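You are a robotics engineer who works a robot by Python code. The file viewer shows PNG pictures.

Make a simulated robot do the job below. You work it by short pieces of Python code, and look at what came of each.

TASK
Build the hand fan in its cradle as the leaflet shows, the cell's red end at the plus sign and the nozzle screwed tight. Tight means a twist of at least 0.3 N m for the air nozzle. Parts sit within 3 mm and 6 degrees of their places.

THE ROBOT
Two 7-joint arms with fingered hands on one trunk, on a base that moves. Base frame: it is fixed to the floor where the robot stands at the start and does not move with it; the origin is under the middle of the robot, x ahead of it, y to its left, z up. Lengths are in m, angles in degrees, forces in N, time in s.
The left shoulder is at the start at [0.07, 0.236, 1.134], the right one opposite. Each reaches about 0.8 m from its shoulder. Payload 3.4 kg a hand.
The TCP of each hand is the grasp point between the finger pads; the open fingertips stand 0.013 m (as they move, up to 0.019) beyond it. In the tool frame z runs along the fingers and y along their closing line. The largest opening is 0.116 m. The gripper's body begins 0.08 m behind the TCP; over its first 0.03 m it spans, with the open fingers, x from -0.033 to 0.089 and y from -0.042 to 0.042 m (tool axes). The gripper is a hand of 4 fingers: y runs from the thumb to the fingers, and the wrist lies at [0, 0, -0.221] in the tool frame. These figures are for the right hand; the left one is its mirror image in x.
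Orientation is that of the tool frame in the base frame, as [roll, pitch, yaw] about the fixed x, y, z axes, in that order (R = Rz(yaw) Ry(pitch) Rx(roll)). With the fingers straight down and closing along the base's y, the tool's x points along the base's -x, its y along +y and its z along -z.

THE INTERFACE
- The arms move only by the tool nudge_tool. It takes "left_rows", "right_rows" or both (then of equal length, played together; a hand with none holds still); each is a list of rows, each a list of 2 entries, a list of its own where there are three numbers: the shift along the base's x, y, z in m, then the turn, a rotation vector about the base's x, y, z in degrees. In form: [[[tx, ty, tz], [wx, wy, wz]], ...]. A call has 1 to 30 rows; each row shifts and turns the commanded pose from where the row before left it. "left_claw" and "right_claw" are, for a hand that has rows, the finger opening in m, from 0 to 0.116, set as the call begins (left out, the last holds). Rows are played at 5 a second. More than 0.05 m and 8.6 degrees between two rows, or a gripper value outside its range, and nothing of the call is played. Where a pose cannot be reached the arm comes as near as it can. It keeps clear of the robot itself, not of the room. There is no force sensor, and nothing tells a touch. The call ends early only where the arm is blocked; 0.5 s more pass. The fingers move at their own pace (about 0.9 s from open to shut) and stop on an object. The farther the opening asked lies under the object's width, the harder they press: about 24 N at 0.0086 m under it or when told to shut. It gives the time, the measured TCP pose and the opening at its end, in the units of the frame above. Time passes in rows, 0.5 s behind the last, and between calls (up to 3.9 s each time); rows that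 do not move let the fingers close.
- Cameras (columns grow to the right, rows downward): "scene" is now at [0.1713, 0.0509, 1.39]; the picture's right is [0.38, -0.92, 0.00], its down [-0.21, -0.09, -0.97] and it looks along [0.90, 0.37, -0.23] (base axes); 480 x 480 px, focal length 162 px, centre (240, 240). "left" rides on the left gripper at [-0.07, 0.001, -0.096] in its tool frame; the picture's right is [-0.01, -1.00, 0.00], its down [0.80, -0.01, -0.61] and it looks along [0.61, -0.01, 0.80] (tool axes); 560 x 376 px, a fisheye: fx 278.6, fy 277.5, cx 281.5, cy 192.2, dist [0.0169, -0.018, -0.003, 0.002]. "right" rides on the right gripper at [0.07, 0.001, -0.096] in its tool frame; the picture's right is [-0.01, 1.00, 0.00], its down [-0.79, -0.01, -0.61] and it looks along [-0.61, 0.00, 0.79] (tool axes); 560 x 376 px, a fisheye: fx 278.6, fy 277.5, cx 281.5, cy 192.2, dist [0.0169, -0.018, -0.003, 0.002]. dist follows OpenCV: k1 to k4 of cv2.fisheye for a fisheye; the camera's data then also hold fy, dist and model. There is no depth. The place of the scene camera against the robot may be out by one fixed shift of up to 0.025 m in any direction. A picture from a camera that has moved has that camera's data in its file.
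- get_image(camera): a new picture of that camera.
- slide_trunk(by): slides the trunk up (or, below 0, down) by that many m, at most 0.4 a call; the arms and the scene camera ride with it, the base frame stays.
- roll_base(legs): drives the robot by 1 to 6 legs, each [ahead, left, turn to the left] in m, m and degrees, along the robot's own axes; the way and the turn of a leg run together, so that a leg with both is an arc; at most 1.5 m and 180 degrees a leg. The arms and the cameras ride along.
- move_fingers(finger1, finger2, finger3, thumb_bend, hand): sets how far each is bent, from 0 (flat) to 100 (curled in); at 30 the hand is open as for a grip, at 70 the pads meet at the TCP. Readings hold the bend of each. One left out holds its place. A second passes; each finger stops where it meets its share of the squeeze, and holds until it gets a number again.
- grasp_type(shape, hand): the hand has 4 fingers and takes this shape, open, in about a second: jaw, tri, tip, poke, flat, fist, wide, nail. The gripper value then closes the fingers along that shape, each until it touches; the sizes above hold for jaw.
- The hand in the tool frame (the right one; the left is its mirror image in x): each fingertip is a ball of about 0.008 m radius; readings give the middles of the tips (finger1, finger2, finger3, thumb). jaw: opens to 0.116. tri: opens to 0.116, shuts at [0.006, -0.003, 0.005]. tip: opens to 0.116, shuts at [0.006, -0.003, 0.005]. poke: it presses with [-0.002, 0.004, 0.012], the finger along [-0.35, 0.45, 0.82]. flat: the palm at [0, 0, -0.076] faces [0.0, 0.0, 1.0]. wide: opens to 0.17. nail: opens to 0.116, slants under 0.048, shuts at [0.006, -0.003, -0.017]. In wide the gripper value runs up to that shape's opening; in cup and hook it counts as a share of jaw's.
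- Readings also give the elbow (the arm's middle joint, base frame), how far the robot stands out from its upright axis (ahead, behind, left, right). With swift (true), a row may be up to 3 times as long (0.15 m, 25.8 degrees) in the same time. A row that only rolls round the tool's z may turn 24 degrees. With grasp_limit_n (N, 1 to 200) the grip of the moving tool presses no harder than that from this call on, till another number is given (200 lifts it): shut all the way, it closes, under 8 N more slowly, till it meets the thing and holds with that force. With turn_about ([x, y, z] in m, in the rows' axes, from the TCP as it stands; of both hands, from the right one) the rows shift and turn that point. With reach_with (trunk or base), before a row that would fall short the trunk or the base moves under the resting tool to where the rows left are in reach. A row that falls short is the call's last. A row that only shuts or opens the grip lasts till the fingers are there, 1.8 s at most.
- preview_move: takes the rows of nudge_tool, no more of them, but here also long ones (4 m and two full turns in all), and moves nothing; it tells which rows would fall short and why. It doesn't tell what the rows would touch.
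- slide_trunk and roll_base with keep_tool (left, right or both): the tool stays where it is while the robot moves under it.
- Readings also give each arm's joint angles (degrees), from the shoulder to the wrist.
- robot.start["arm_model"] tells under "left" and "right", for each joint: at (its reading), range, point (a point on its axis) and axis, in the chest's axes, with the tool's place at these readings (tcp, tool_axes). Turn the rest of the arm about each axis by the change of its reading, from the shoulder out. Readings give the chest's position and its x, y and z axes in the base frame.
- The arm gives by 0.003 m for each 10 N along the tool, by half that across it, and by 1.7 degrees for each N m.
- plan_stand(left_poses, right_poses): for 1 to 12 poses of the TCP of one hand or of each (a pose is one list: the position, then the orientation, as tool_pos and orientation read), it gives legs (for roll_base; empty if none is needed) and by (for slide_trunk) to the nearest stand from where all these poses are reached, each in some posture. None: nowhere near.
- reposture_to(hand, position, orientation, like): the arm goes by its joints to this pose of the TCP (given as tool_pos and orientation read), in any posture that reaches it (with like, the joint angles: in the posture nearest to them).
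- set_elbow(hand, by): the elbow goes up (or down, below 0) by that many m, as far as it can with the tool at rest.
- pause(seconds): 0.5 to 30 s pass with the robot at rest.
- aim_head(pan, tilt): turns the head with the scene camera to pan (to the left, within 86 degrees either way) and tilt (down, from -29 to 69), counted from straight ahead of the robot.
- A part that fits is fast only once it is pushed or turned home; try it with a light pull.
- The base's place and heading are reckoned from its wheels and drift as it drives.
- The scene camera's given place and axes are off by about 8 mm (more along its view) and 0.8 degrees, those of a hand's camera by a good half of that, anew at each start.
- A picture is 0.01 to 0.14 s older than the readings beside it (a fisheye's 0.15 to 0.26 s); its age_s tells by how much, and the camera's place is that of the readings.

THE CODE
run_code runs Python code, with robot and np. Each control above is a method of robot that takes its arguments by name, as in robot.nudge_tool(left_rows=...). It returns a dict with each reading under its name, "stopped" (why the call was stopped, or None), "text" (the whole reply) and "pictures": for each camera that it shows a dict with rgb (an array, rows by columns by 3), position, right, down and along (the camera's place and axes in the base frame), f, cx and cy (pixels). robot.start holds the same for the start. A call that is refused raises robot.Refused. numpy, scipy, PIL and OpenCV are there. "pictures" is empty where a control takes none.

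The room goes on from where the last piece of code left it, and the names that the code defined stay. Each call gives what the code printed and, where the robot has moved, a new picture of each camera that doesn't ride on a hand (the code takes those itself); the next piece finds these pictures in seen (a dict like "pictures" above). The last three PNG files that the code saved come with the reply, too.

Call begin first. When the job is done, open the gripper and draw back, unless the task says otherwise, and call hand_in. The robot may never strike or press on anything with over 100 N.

Request:
begin()

```text
The code runs in /workdir/runs/start0.
time_s: 0.0
left_tool_pos: [0.3242, 0.4386, 1.034]
left_orientation: [-179.9, 0.0, 180.0]
left_gripper_width: 0.116
left_shape: jaw
left_bend: [30.0, 30.0, 30.0, 30.0]
left_fingertips: [[-0.0191, 0.0663, 0.0051], [0.0195, 0.0662, 0.0055], [0.0189, -0.0658, 0.0043], [-0.0196, -0.0656, 0.0056]]
left_joint angles: [-60.1, 80.6, 86.9, 118.6, 99.0, -115.3, 111.4]
left_elbow: [0.0589, 0.5127, 1.1252]
right_tool_pos: [0.4741, 0.0064, 1.1174]
right_orientation: [-179.8, -0.2, 179.9]
right_gripper_width: 0.1158
right_shape: jaw
right_bend: [30.0, 30.0, 30.0, 30.0]
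right_fingertips: [[0.0192, 0.066, 0.0049], [-0.0187, 0.0666, 0.0049], [-0.0191, -0.0665, 0.0051], [0.0196, -0.0655, 0.0041]]
right_joint angles: [103.7, 5.0, -69.3, 67.4, -85.1, 115.1, 156.0]
right_elbow: [0.335, -0.2337, 1.2103]
trunk travel left (down, up): [-0.64, 0.3]
robot x, y, heading: [-0.0048, -0.0013, -0.1]
stands out: [0.522, 0.263, 0.571, 0.304]
chest position: [0.0018, 0.0031, 1.1344]
chest axes: [[1.0, 0.0, -0.0022], [0.0, 1.0, -0.0017], [0.0022, 0.0017, 1.0]]
head pan, tilt: [22.4, 13.0]
at 0 s; pictures: scene
```

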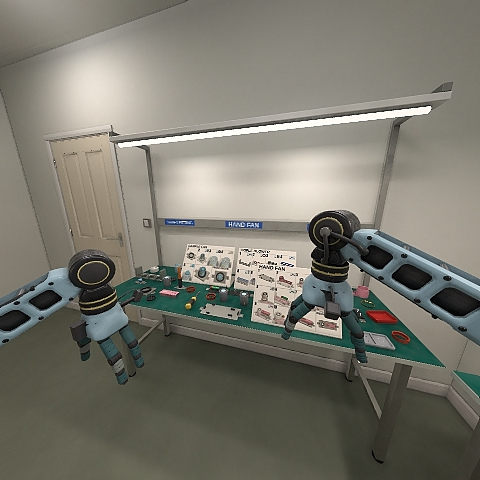

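```python
from PIL import Image
import cv2, json
def save(p,name,scale=1,crop=None):
    im=Image.fromarray(np.asarray(p['rgb']).astype(np.uint8))
    if crop: im=im.crop(crop)
    if scale!=1: im=im.resize((int(im.width*scale),int(im.height*scale)),Image.LANCZOS)
    im.save(name)
print(robot.start.keys())
print(robot.start['arm_model'])
r=robot.get_image(camera='scene'); print(r.keys()); p=r['pictures']['scene']; print({k:v for k,v in p.items() if k!='rgb'})
save(p,'s.png',4,(120,200,440,400))
for c in ['left','right']:
    r=robot.get_image(camera=c); p=r['pictures'][c]; save(p,c+'.png',1.5);print({k:v for k,v in p.items() if k!='rgb'})
```

```text
dict_keys(['stopped', 'text', 'time_s', 'left_tool_pos', 'left_orientation', 'left_gripper_width', 'left_shape', 'left_bend', 'left_fingertips', 'left_joint angles', 'left_elbow', 'right_tool_pos', 'right_orientation', 'right_gripper_width', 'right_shape', 'right_bend', 'right_fingertips', 'right_joint angles', 'right_elbow', 'trunk travel left (down, up)', 'robot x, y, heading', 'stands out', 'chest position', 'chest axes', 'head pan, tilt', 'pictures', 'arm_model'])
{'left': {'at': [-60.15, 80.64, 86.93, 118.64, 99.0, -115.32, 111.42], 'range': [[-66.0, 170.0], [-23.0, 147.0], [-147.0, 147.0], [2.0, 144.0], [-164.0, 164.0], [-115.0, 115.0], [-172.0, 172.0]], 'point': [[0.0674, 0.1673, 0.0005], [0.0674, 0.2342, 0.0006], [0.0559, 0.3152, -0.0059], [0.0542, 0.5087, -0.0083], [0.1443, 0.5036, 0.0375], [0.3176, 0.4353, 0.1262], [0.3178, 0.4354, 0.0712]], 'axis': [[0.0, -1.0, -0.0017], [0.4997, 0.0014, -0.8662], [0.1408, -0.9868, 0.0796], [0.4533, -0.0072, -0.8913], [-0.84, 0.3312, -0.4298], [-0.3655, -0.9308, -0.0029], [-0.0033, -0.0019, 1.0]], 'slides': [False, False, False, False, False, False, False], 'tcp': [0.3184, 0.4357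, -0.0952], 'tool_axes': [[-1.0, 0.0004, -0.0033], [0.0004, 1.0, 0.0019], [0.0033, 0.0019, -1.0]]}, 'right': {'at': [103.7, 4.98, -69.34, 67.4, -85.07, 115.08, 156.01], 'range': [[-66.0, 170.0], [-23.0, 147.0], [-147.0, 147.0], [2.0, 144.0], [-164.0, 164.0], [-115.0, 115.0], [-172.0, 172.0]], 'point': [[0.0674, -0.1711, 0.0], [0.0675, -0.238, -0.0002], [0.1468, -0.2451, 0.0194], [0.3319, -0.2351, 0.0753], [0.3931, -0.1674, 0.1191], [0.4688, 0.0032, 0.2073], [0.469, 0.0033, 0.1523]], 'axis': [[0.0, -1.0, -0.0017], [0.239, 0.0016, -0.971], [0.9674, -0.0872, 0.2379], [-0.2533, -0.353, 0.9007], [0.3667, 0.8265, 0.4271], [-0.9137, 0.4065, -0.0022], [0.0035, 0.0024, -1.0]], 'slides': [False, False, False, False, False, False, False], 'tcp': [0.4696, 0.0037, -0.0142], 'tool_axes': [[-1.0, -0.0001, -0.0035], [-0.0001, 1.0, 0.0024], [0.0035, 0.0024, -1.0]]}}
dict_keys(['stopped', 'text', 'taken', 'pictures'])
{'position': array([0.1713, 0.0509, 1.39  ]), 'right': array([ 3.806e-01, -9.247e-01,  7.000e-04]), 'down': array([-0.2099, -0.0871, -0.9738]), 'along': array([ 0.9006,  0.3705, -0.2272]), 'f': 161.8, 'cx': 240.0, 'cy': 240.0, 'age_s': 0.1}
{'position': array([0.3916, 0.44  , 1.1315]), 'right': array([ 8.4e-03, -1.0e+00, -3.0e-04]), 'down': array([-0.7945, -0.0069,  0.6073]), 'along': array([-0.6072, -0.005 , -0.7945]), 'f': 278.6, 'cx': 281.5, 'cy': 192.2, 'fy': 277.5, 'dist': array([ 0.0169, -0.018 , -0.003 ,  0.002 ]), 'model': 'fisheye', 'age_s': 0.181}
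{'position': array([0.4049, 0.0092, 1.2143]), 'right': array([ 0.0086,  1.    , -0.0015]), 'down': array([ 0.795 , -0.006 ,  0.6066]), 'along': array([ 0.6066, -0.0064, -0.795 ]), 'f': 278.6, 'cx': 281.5, 'cy': 192.2, 'fy': 277.5, 'dist': array([ 0.0169, -0.018 , -0.003 ,  0.002 ]), 'model': 'fisheye', 'age_s': 0.247}
at 0 s; pictures: s.png, left.png, right.png
```

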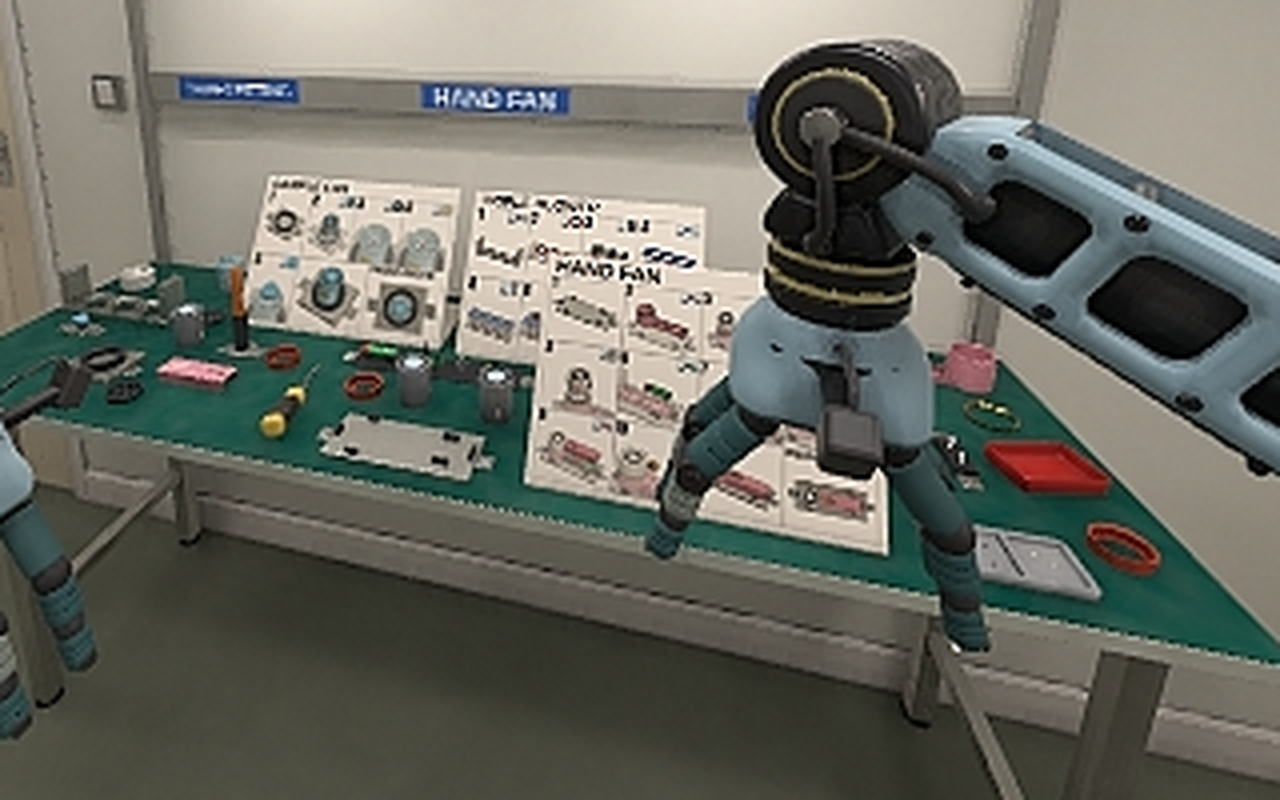

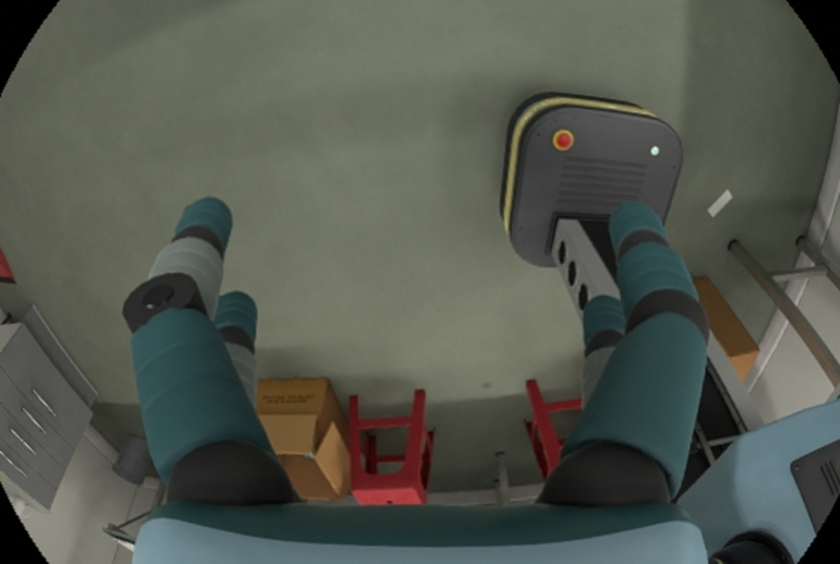

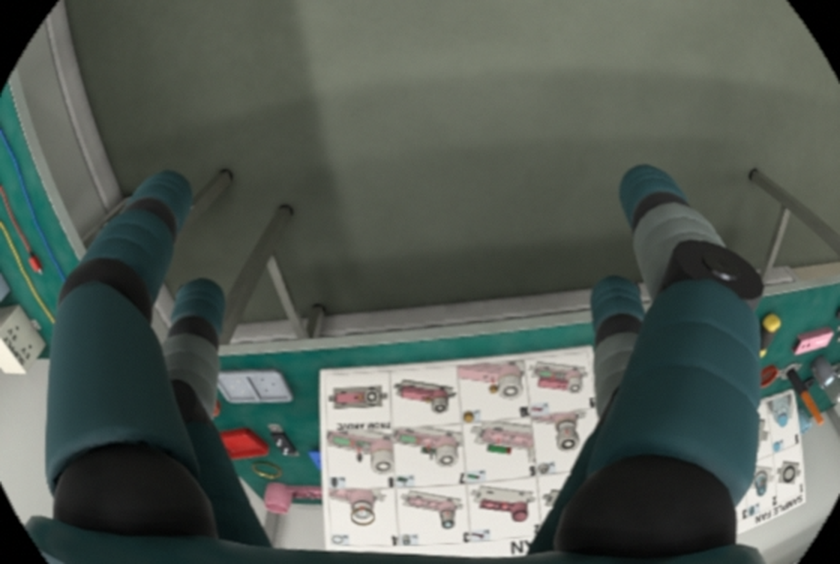

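```python
from scipy.spatial.transform import Rotation as Rot
def ray(p,u,v):
    u=np.asarray(u,float);v=np.asarray(v,float)
    x=(u-p['cx'])/p['f']; y=(v-p['cy'])/p.get('fy',p['f'])
    if p.get('model')=='fisheye':
        td=np.sqrt(x*x+y*y); k=p['dist']; th=td.copy()
        for i in range(12):
            t2=th*th
            f=th*(1+k[0]*t2+k[1]*t2**2+k[2]*t2**3+k[3]*t2**4)-td
            df=1+3*k[0]*t2+5*k[1]*t2**2+7*k[2]*t2**3+9*k[3]*t2**4
            th=th-f/df
        s=np.sin(th)/np.maximum(td,1e-9)
        d=np.stack([x*s,y*s,np.cos(th)],-1)
    else:
        d=np.stack([x,y,np.ones_like(x)],-1); d=d/np.linalg.norm(d,axis=-1,keepdims=True)
    M=np.array([p['right'],p['down'],p['along']])
    return d@M
def proj(p,P):
    M=np.array([p['right'],p['down'],p['along']])
    d=(np.asarray(P,float)-p['position'])@M.T
    if p.get('model')=='fisheye':
        r=np.hypot(d[...,0],d[...,1]); th=np.arctan2(r,d[...,2]);k=p['dist'];t2=th*th
        td=th*(1+k[0]*t2+k[1]*t2**2+k[2]*t2**3+k[3]*t2**4)
        s=td/np.maximum(r,1e-12)
        return np.stack([p['cx']+p['f']*d[...,0]*s,p['cy']+p['fy']*d[...,1]*s],-1)
    return np.stack([p['cx']+p['f']*d[...,0]/d[...,2],p['cy']+p['f']*d[...,1]/d[...,2]],-1)
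def onz(p,u,v,z):
    d=ray(p,u,v); t=(z-p['position'][2])/d[...,2]
    return p['position']+d*np.asarray(t)[...,None]
def tri(obs):
    A=np.zeros((3,3));b=np.zeros(3)
    for p,u,v in obs:
        d=ray(p,u,v);Q=np.eye(3)-np.outer(d,d);A+=Q;b+=Q@p['position']
    X=np.linalg.solve(A,b)
    return X,[np.round(proj(p,X)-np.array([u,v]),1).tolist() for p,u,v in obs]
def img(c): return robot.get_image(camera=c)['pictures'][c]
np.set_printoptions(precision=4,suppress=True)
r=robot.aim_head(pan=0,tilt=30)
a=img('scene'); save(a,'a.png',2)
r=robot.aim_head(pan=-45,tilt=25)
b=img('scene'); save(b,'b.png',2)
r=robot.aim_head(pan=45,tilt=25)
c=img('scene'); save(c,'c.png',2)
print(r['text'])
```

```text
time_s: 4.8
left_tool_pos: [0.324, 0.4388, 1.0342]
left_orientation: [-179.9, 0.0, 180.0]
left_gripper_width: 0.116
left_shape: jaw
left_bend: [30.0, 30.0, 30.0, 30.0]
left_fingertips: [[-0.0191, 0.0663, 0.0051], [0.0195, 0.0662, 0.0055], [0.0189, -0.0658, 0.0043], [-0.0196, -0.0656, 0.0056]]
left_joint angles: [-60.1, 80.7, 86.9, 118.6, 99.1, -115.4, 111.4]
left_elbow: [0.0589, 0.5127, 1.1252]
right_tool_pos: [0.4744, 0.0068, 1.1173]
right_orientation: [-179.8, -0.2, 179.9]
right_gripper_width: 0.1158
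right_shape: jaw
right_bend: [30.0, 30.0, 30.0, 30.0]
right_fingertips: [[0.0192, 0.066, 0.0049], [-0.0187, 0.0666, 0.0049], [-0.0191, -0.0665, 0.0051], [0.0196, -0.0655, 0.0041]]
right_joint angles: [103.7, 4.8, -69.4, 67.1, -85.1, 115.1, 155.9]
right_elbow: [0.3377, -0.2319, 1.2083]
trunk travel left (down, up): [-0.64, 0.3]
robot x, y, heading: [-0.0048, -0.0013, -0.1]
stands out: [0.522, 0.263, 0.571, 0.303]
chest position: [0.0018, 0.0031, 1.1344]
chest axes: [[1.0, 0.0, -0.0023], [0.0, 1.0, -0.0017], [0.0023, 0.0017, 1.0]]
head pan, tilt: [45.0, 25.0]
at 5 s; pictures: scene, a.png, b.png, c.png
```

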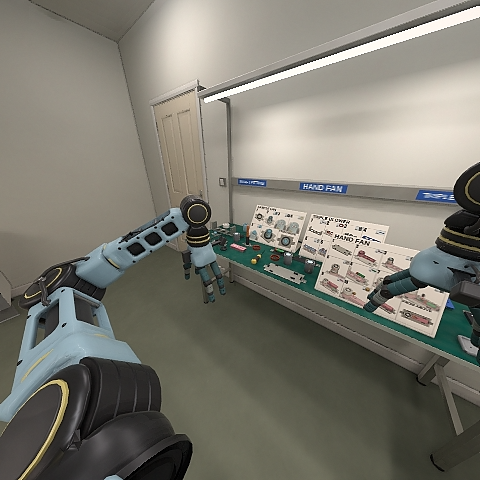

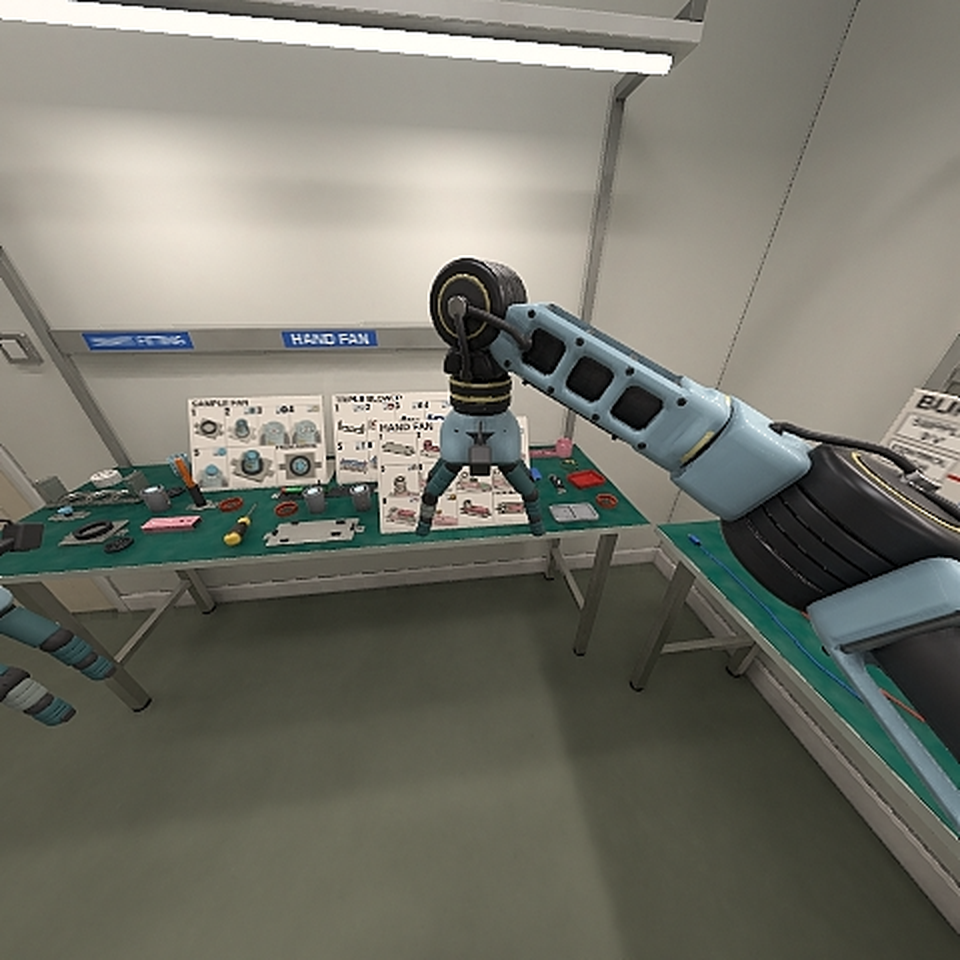

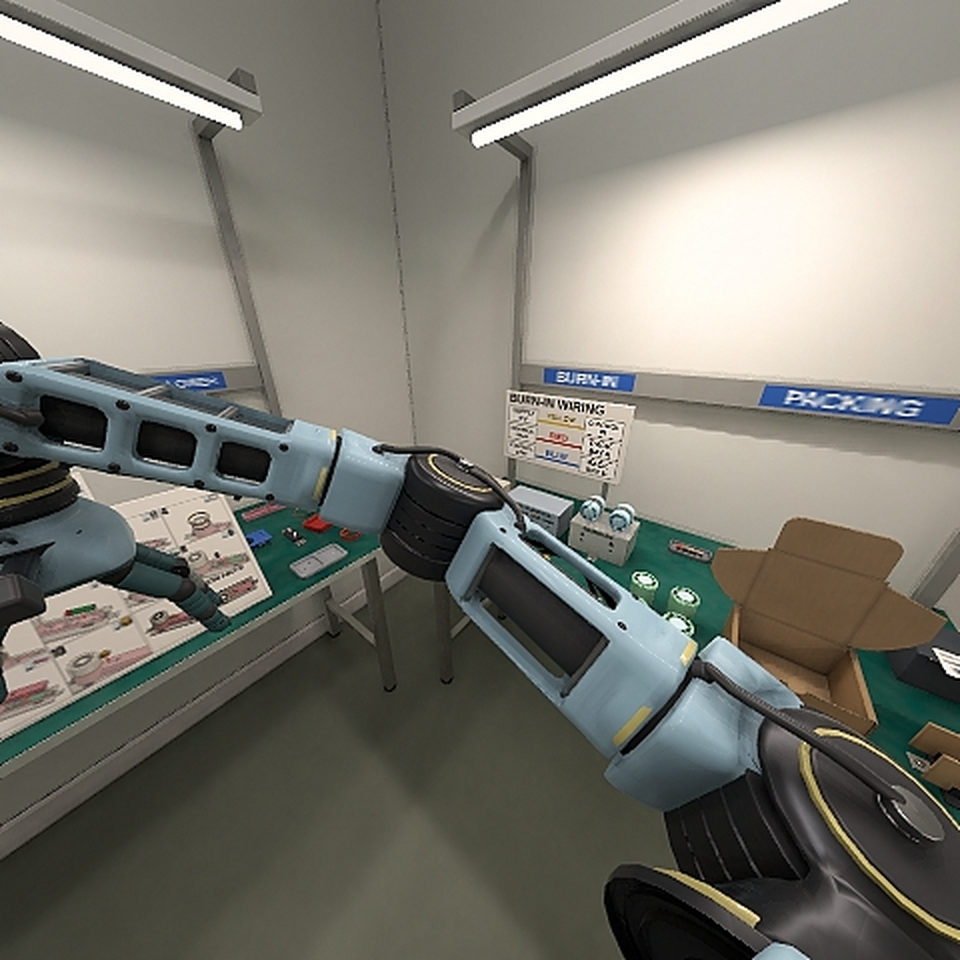

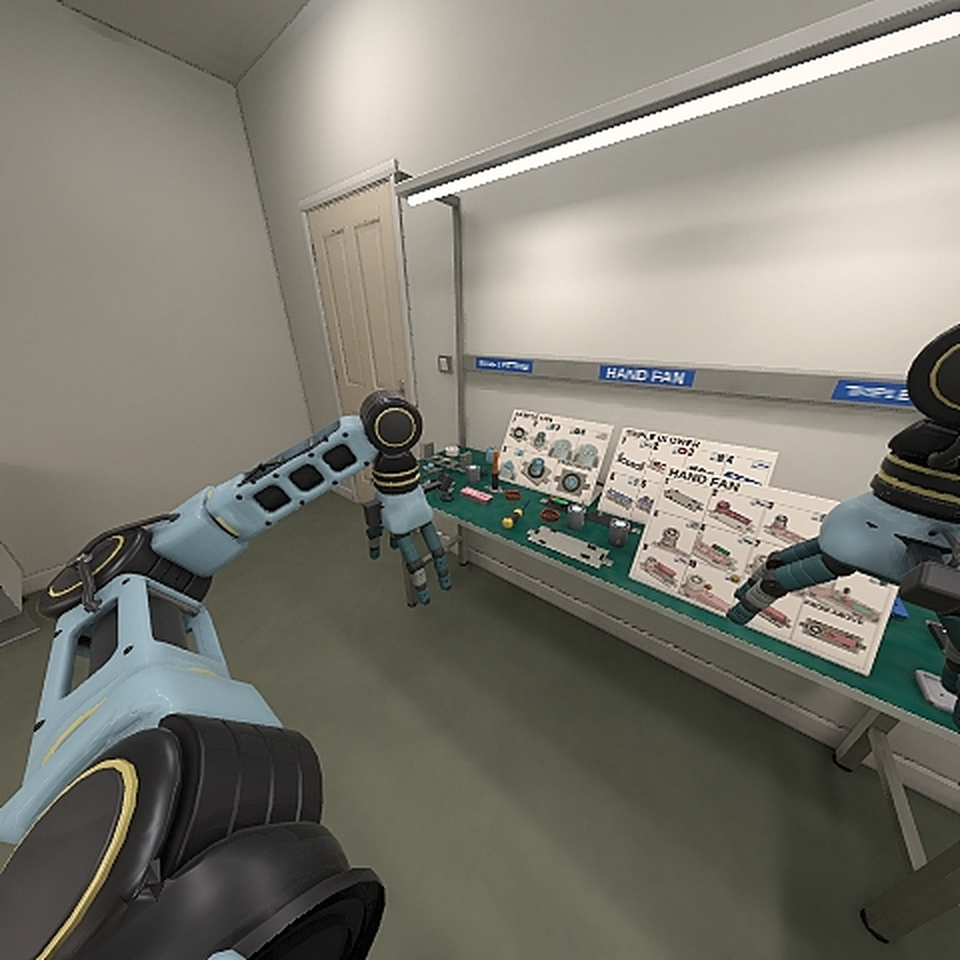

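```python
for u,v in [(580,655),(143,708),(550,577),(209,611),(637,690)]:
    print(onz(a,u/2,v/2,0))
for z in [0.7,0.75,0.8,0.85,0.9]:
    print(z,onz(a,650/2,526/2,z),onz(a,0,579/2,z),onz(a,610/2,533/2,z),onz(a,315/2,533/2,z),onz(a,380/2,533/2,z))
R0=robot.start['pictures']
pr=img('right'); 
print(tri([(pr,322/1.5,369/1.5),(a,529/2,527/2)]))
```

```text
[ 1.0018 -0.4306  0.    ]
[0.7938 1.2658 0.    ]
[ 1.4433 -0.3835  0.    ]
[1.221  1.3275 0.    ]
[ 0.8601 -0.6171  0.    ]
0.7 [ 1.0036 -0.5474  0.7   ] [0.7765 1.2599 0.7   ] [ 0.9682 -0.4059  0.7   ] [0.9657 0.5178 0.7   ] [0.9662 0.3147 0.7   ]
0.75 [ 0.9401 -0.5053  0.75  ] [0.7304 1.1635 0.75  ] [ 0.9073 -0.3746  0.75  ] [0.9051 0.4783 0.75  ] [0.9056 0.2907 0.75  ]
0.8 [ 0.8766 -0.4632  0.8   ] [0.6842 1.0672 0.8   ] [ 0.8465 -0.3433  0.8   ] [0.8444 0.4388 0.8   ] [0.8449 0.2668 0.8   ]
0.85 [ 0.813  -0.4211  0.85  ] [0.6381 0.9709 0.85  ] [ 0.7857 -0.3121  0.85  ] [0.7838 0.3993 0.85  ] [0.7842 0.2429 0.85  ]
0.9 [ 0.7495 -0.379   0.9   ] [0.5919 0.8745 0.9   ] [ 0.7249 -0.2808  0.9   ] [0.7232 0.3598 0.9   ] [0.7235 0.2189 0.9   ]
(array([ 0.7817, -0.1156,  0.8763]), [[1.0, -2.2], [0.3, -0.9]])
at 5 s; pictures: none, as the robot has not moved
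```

```python
r=robot.roll_base(legs=[[0.25,0.25,7]])
print(r['text'])
r=robot.aim_head(pan=0,tilt=35)
a2=img('scene'); save(a2,'a.png',2)
pr2=img('right'); Image.fromarray(pr2['rgb'][::-1,::-1]).resize((1120,752),Image.LANCZOS).save('b.png')
```

```text
time_s: 7.2
left_tool_pos: [0.4945, 0.7341, 1.0373]
left_orientation: [-180.0, -0.1, -173.1]
left_gripper_width: 0.116
left_shape: jaw
left_bend: [30.0, 30.0, 30.0, 30.0]
left_fingertips: [[-0.0191, 0.0663, 0.0051], [0.0195, 0.0662, 0.0055], [0.0189, -0.0658, 0.0043], [-0.0196, -0.0656, 0.0056]]
left_joint angles: [-60.0, 80.6, 87.0, 118.8, 99.2, -115.5, 111.6]
left_elbow: [0.2217, 0.775, 1.124]
right_tool_pos: [0.6971, 0.3239, 1.1186]
right_orientation: [180.0, 0.0, -173.0]
right_gripper_width: 0.1158
right_shape: jaw
right_bend: [30.0, 30.0, 30.0, 30.0]
right_fingertips: [[0.0192, 0.066, 0.0049], [-0.0187, 0.0666, 0.0049], [-0.0191, -0.0665, 0.0051], [0.0196, -0.0655, 0.0041]]
right_joint angles: [103.7, 5.1, -69.3, 67.6, -85.0, 115.2, 156.0]
right_elbow: [0.5904, 0.0697, 1.2063]
trunk travel left (down, up): [-0.64, 0.3]
robot x, y, heading: [0.2309, 0.2599, 7.3]
stands out: [0.52, 0.263, 0.57, 0.307]
chest position: [0.2297, 0.2623, 1.1341]
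chest axes: [[0.9924, 0.1233, -0.0008], [-0.1233, 0.9924, -0.0001], [0.0007, 0.0002, 1.0]]
head pan, tilt: [45.0, 25.0]
at 9 s; pictures: scene, a.png, b.png
```

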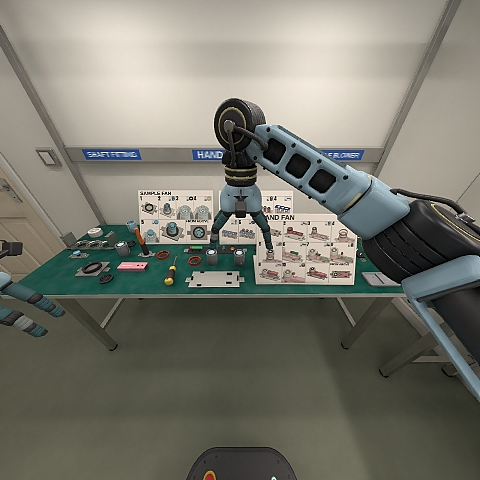

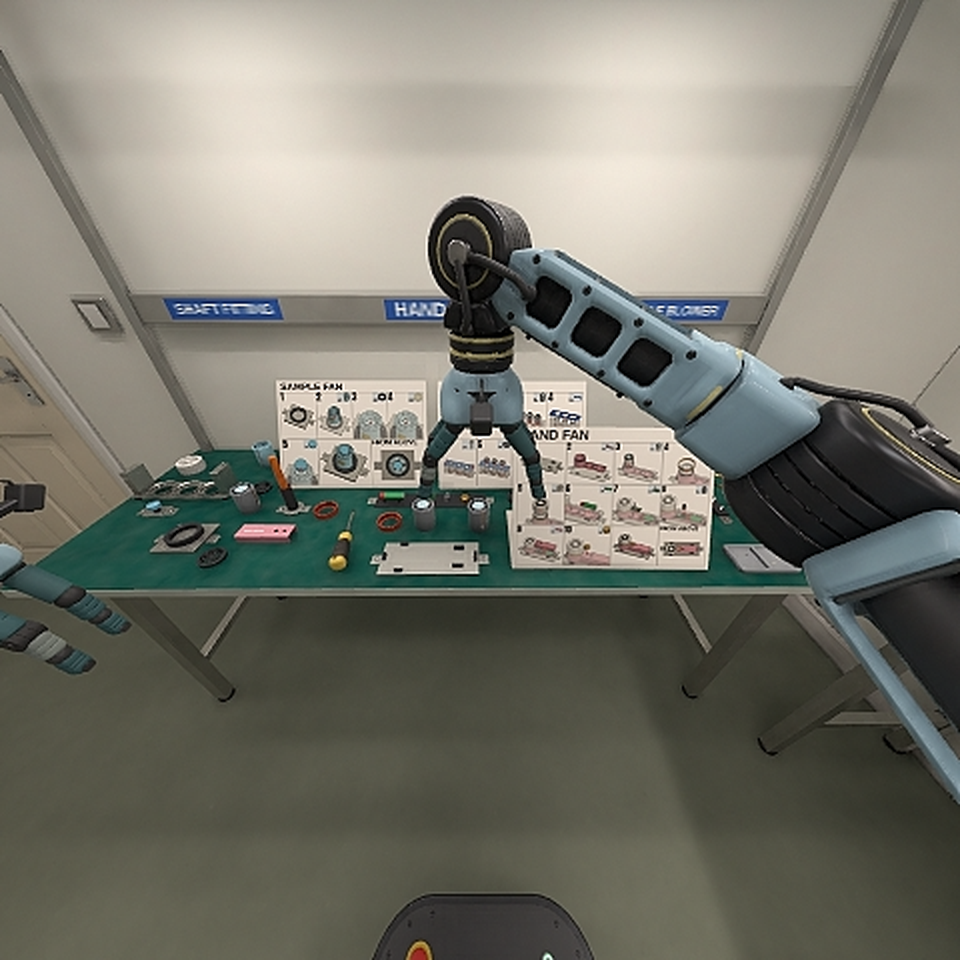

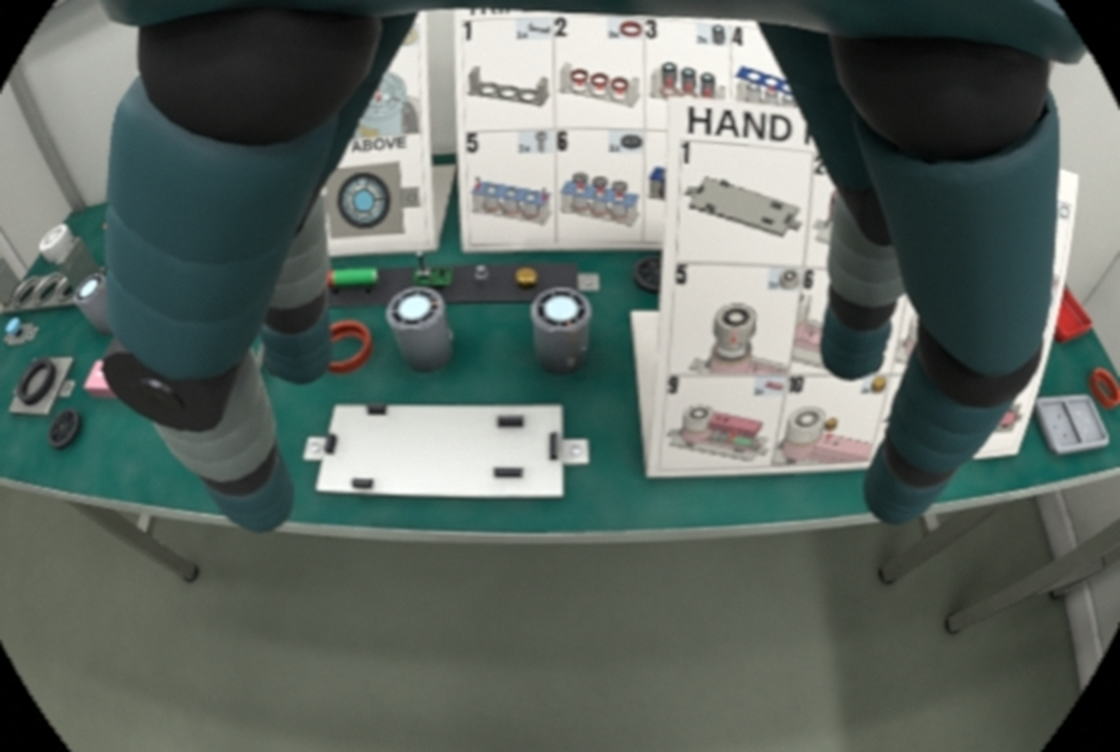

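```python
def fl(u,v,s=2): return (559.5-(u/s), 375.5-(v/s))
for nm,(s1,h) in {'crFR':((480,576),(563,496)),'crFL':((376,574),(318,491)),'crBR':((478,542),(562,404)),'leafBL':((513,568),(647,476)),'leafBR':((709,569),(1018,454)),'mot1':((479,506),(561,305)),'mot2':((423,505),(416,307))}.items():
    print(nm,tri([(a2,s1[0]/2,s1[1]/2),(pr2,*fl(*h))]))
print(tri([(a2,709/2,569/2),(a,529/2,527/2)]))
print(tri([(a2,513/2,568/2),(a,380/2,533/2)]))
print(tri([(a2,276/2,380/2),(a,187/2,397/2)]))
print(tri([(a2,586/2,381/2),(c,775/2,450/2)]))
```

```text
crFR (array([0.7989, 0.3338, 0.8315]), [[0.0, 0.1], [0.0, 0.2]])
crFL (array([0.7752, 0.5288, 0.8328]), [[1.1, 0.6], [2.6, 1.4]])
crBR (array([0.8646, 0.3441, 0.8556]), [[0.5, 0.0], [1.4, 0.1]])
leafBL (array([0.8174, 0.2724, 0.8415]), [[-0.2, 0.1], [-0.5, 0.4]])
leafBR (array([ 0.8569, -0.0998,  0.8454]), [[-0.2, 0.5], [-0.5, 1.0]])
mot1 (array([0.9349, 0.3519, 0.892 ]), [[0.3, 0.1], [0.7, 0.3]])
mot2 (array([0.9289, 0.474 , 0.8849]), [[0.6, 0.5], [1.6, 1.3]])
(array([ 0.9034, -0.1397,  0.7858]), [[-0.9, 2.0], [0.5, -1.6]])
(array([0.8592, 0.2712, 0.7902]), [[-0.2, 0.4], [0.2, -0.3]])
(array([1.202 , 0.9429, 1.0585]), [[0.4, -0.4], [-0.4, 0.3]])
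(array([1.2818, 0.1104, 1.0643]), [[0.1, -0.3], [-0.1, 0.2]])
at 9 s; pictures: none, as the robot has not moved
```

```python
import time
S={'r':r}
def upd(r):
    if 'left_tool_pos' in r: S['r']=r
    if r.get('stopped'): print('STOPPED:',r['stopped'])
    return r
def pose(h):
    r=S['r']; return np.array(r[h+'_tool_pos'],float),Rot.from_euler('xyz',r[h+'_orientation'],degrees=True)
def mkrows(p0,R0,p1,R1,step=0.03,astep=7):
    dp=np.asarray(p1,float)-p0; w=(R1*R0.inv()).as_rotvec(degrees=True)
    n=int(max(1,np.ceil(np.linalg.norm(dp)/step-1e-6),np.ceil(np.linalg.norm(w)/astep-1e-6)))
    return [[(dp/n).tolist(),(w/n).tolist()] for i in range(n)]
def play(h,rows,claw=None,**kw):
    r=None
    for i in range(0,len(rows),30):
        k={h+'_rows':rows[i:i+30]}
        if claw is not None and i==0: k[h+'_claw']=claw
        r=upd(robot.nudge_tool(**k,**kw))
        if r.get('stopped'): break
    return r
def goto(h,p=None,R=None,step=0.03,astep=7,claw=None,v=True,**kw):
    p0,R0=pose(h)
    if p is None:p=p0
    if R is None:R=R0
    r=play(h,mkrows(p0,R0,p,R,step,astep),claw,**kw)
    p1,R1=pose(h)
    if v: print(h,'at',p1,'err mm',np.round((p1-p)*1000,1),'deg',np.round((R1*R.inv()).as_rotvec(degrees=True),1),'w',r[h+'_gripper_width'],'q',r[h+'_joint angles'])
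    return r
def prev(h,p,R):
    p0,R0=pose(h)
    rows=mkrows(p0,R0,p,R,0.1,20)
    return robot.preview_move(**{h+'_rows':rows})['text']
HB=7.0
RB=Rot.from_euler('z',HB,degrees=True)
DOWN=Rot.from_matrix(np.array([[-1,0,0],[0,1,0],[0,0,-1.]]))
def ori(yaw=0,pitch=0,roll=0):
    # bench-frame: yaw about z, pitch>0 tilts fingers to point forward(+x) before the yaw
    return RB*Rot.from_euler('z',yaw,degrees=True)*Rot.from_euler('y',-pitch,degrees=True)*Rot.from_euler('x',roll,degrees=True)*DOWN
def B2W(p): return RB.apply(np.asarray(p,float))
def W2B(p): return RB.inv().apply(np.asarray(p,float))
def rect(p,along,up,f,W,H):
    al=np.asarray(along,float);al/=np.linalg.norm(al)
    rt=np.cross(al,up);rt/=np.linalg.norm(rt);dn=np.cross(al,rt)
    u,v=np.meshgrid(np.arange(W),np.arange(H))
    P=p['position']+al+((u-W/2)/f)[...,None]*rt+((v-H/2)/f)[...,None]*dn
    m=proj(p,P).astype(np.float32)
    im=cv2.remap(np.asarray(p['rgb']),m[...,0]-0.5,m[...,1]-0.5,cv2.INTER_CUBIC)
    return dict(rgb=im,position=p['position'],right=rt,down=dn,along=al,f=f,cx=W/2+0.5,cy=H/2+0.5)
def showr(p,name,s=2):
    Image.fromarray(np.asarray(p['rgb'])[::-1,::-1]).resize((int(560*s),int(376*s)),Image.LANCZOS).save(name)
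print(W2B([0.8592,0.2712,0.79]),W2B([0.9034,-0.1397,0.79]),W2B(pose('right')[0]))
upd(robot.grasp_type(shape='wide',hand='right'))
goto('right',B2W([0.74,-0.03,1.10]),ori(0,10))
p1=img('right'); showr(p1,'a.png')
```

```text
[0.8858 0.1645 0.79  ] [ 0.8796 -0.2488  0.79  ] [0.7337 0.2396 1.1173]
right at [0.7387 0.0579 1.1012] err mm [ 0.6 -2.5  1.2] deg [-0.1 -0.1  0.4] w 0.1673 q [117.5, 57.6, -91.0, 100.6, -78.2, 101.5, 133.9]
at 13 s; pictures: scene, a.png
```

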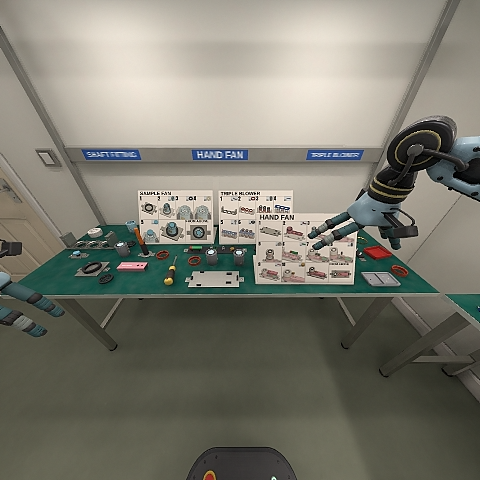

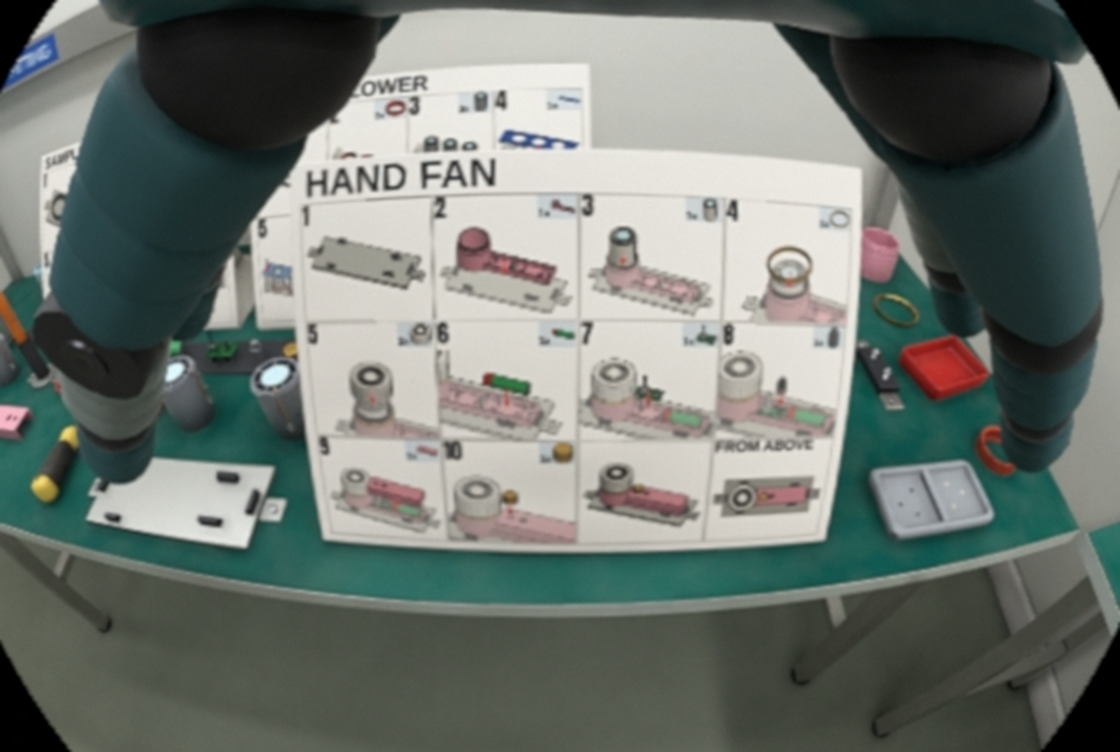

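```python
for nm,(h1,h2) in {'leafBL':((647,476),(323,541)),'leafBR':((1018,454),(827,541)),'leafTR':((1078,173),(862,168)),'crFR':((563,496),(247,547)),'crBR':((562,404),(275,467)),'crFL':((318,491),(87,520)),'mot1':((561,305),(275,372)),'5':((672,282),(311,335)),'1':((686,153),(305,215))}.items():
    X,e=tri([(pr2,*fl(*h1)),(p1,*fl(*h2))]); print(nm,W2B(X),e)
```

```text
leafBL [0.8687 0.1618 0.7892] [[0.0, -0.3], [-0.1, 0.3]]
leafBR [ 0.8579 -0.2568  0.7981] [[0.1, -0.3], [-0.2, 0.3]]
leafTR [ 1.0126 -0.2589  1.0543] [[0.4, -0.9], [-0.3, 1.3]]
crFR [0.8536 0.233  0.7884] [[-0.1, 0.6], [0.1, -0.6]]
crBR [0.9431 0.2328 0.7895] [[0.0, -0.2], [-0.0, 0.2]]
crFL [0.8543 0.4484 0.7853] [[-0.1, 0.8], [0.2, -0.6]]
mot1 [1.0095 0.2334 0.8506] [[0.0, -0.1], [-0.0, 0.1]]
5 [0.9597 0.1522 0.9319] [[-0.2, 1.7], [0.2, -1.6]]
1 [0.9997 0.1483 1.0159] [[0.1, -0.3], [-0.1, 0.3]]
at 13 s; pictures: none, as the robot has not moved
```

```python
CAM={'right':np.array([0.07,0.001,-0.096]),'left':np.array([-0.07,0.001,-0.096])}
L0=np.array([0.863,0.0,0.79]);Lu=np.array([0.494,0,0.869]);Ln=np.array([-0.869,0,0.494])
LP={}
def camto(h,cpos,R,**kw): return goto(h,np.asarray(cpos)-R.apply(CAM[h]),R,**kw)
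def leafview(p,y,s,W=1100,H=600,res=4500):
    u,v=np.meshgrid(np.arange(W),np.arange(H))
    P=L0+np.array([0,1,0])*(y-(u-W/2)/res)[...,None]+Lu*(s-(v-H/2)/res)[...,None]
    P=P@RB.as_matrix().T
    m=proj(p,P).astype(np.float32)
    return cv2.remap(np.asarray(p['rgb']),m[...,0]-0.5,m[...,1]-0.5,cv2.INTER_LANCZOS4)
for i,(y,s) in enumerate([(-0.15,0.22),(0.055,0.22),(0.055,0.135),(-0.15,0.135),(-0.15,0.055),(0.055,0.055)]):
    camto('right',B2W(L0+Lu*s+Ln*0.165+np.array([0,y,0])),ori(0,22))
    robot.pause(seconds=0.5)
    LP[i]=(img('right'),y,s)
for nm,(i,j) in {'a.png':(1,0),'b.png':(2,3),'c.png':(5,4)}.items():
    Image.fromarray(np.vstack([leafview(*LP[i],W=1300,H=580,res=5500),leafview(*LP[j],W=1300,H=580,res=5500)])).save(nm)
```

```text
right at [ 0.9397 -0.0357  0.9987] err mm [-0.9  0.9 -1.2] deg [ 0.2  0.4 -0.2] w 0.1673 q [100.7, 44.7, -95.4, 54.9, -88.8, 74.6, 100.8]
right at [0.9169 0.1653 1.0011] err mm [ 1.2 -1.5  1.2] deg [-0.3 -0.2  0.1] w 0.1673 q [101.9, 27.0, -97.1, 63.4, -93.4, 75.4, 127.4]
right at [0.8733 0.1629 0.9246] err mm [-0.7  1.2 -1.4] deg [ 0.2  0.  -0. ] w 0.1673 q [96.8, 35.8, -100.6, 81.8, -100.1, 69.1, 139.1]
right at [ 0.8976 -0.0424  0.9276] err mm [-1.4 -0.6  1.6] deg [0.3 0.1 0.1] w 0.1673 q [95.7, 56.7, -98.8, 74.8, -92.8, 66.0, 109.4]
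right at [ 0.861  -0.0468  0.8545] err mm [ 1.3 -0.2 -2. ] deg [-0.6  0.  -0.1] w 0.1673 q [89.1, 63.2, -101.6, 85.6, -99.8, 57.7, 116.4]
right at [0.8355 0.1568 0.8577] err mm [ 0.7 -0.1  1.2] deg [ 0.3 -0.3 -0.3] w 0.1673 q [90.9, 40.7, -103.7, 92.4, -109.3, 63.8, 148.6]
at 26 s; pictures: scene, a.png, b.png, c.png
```

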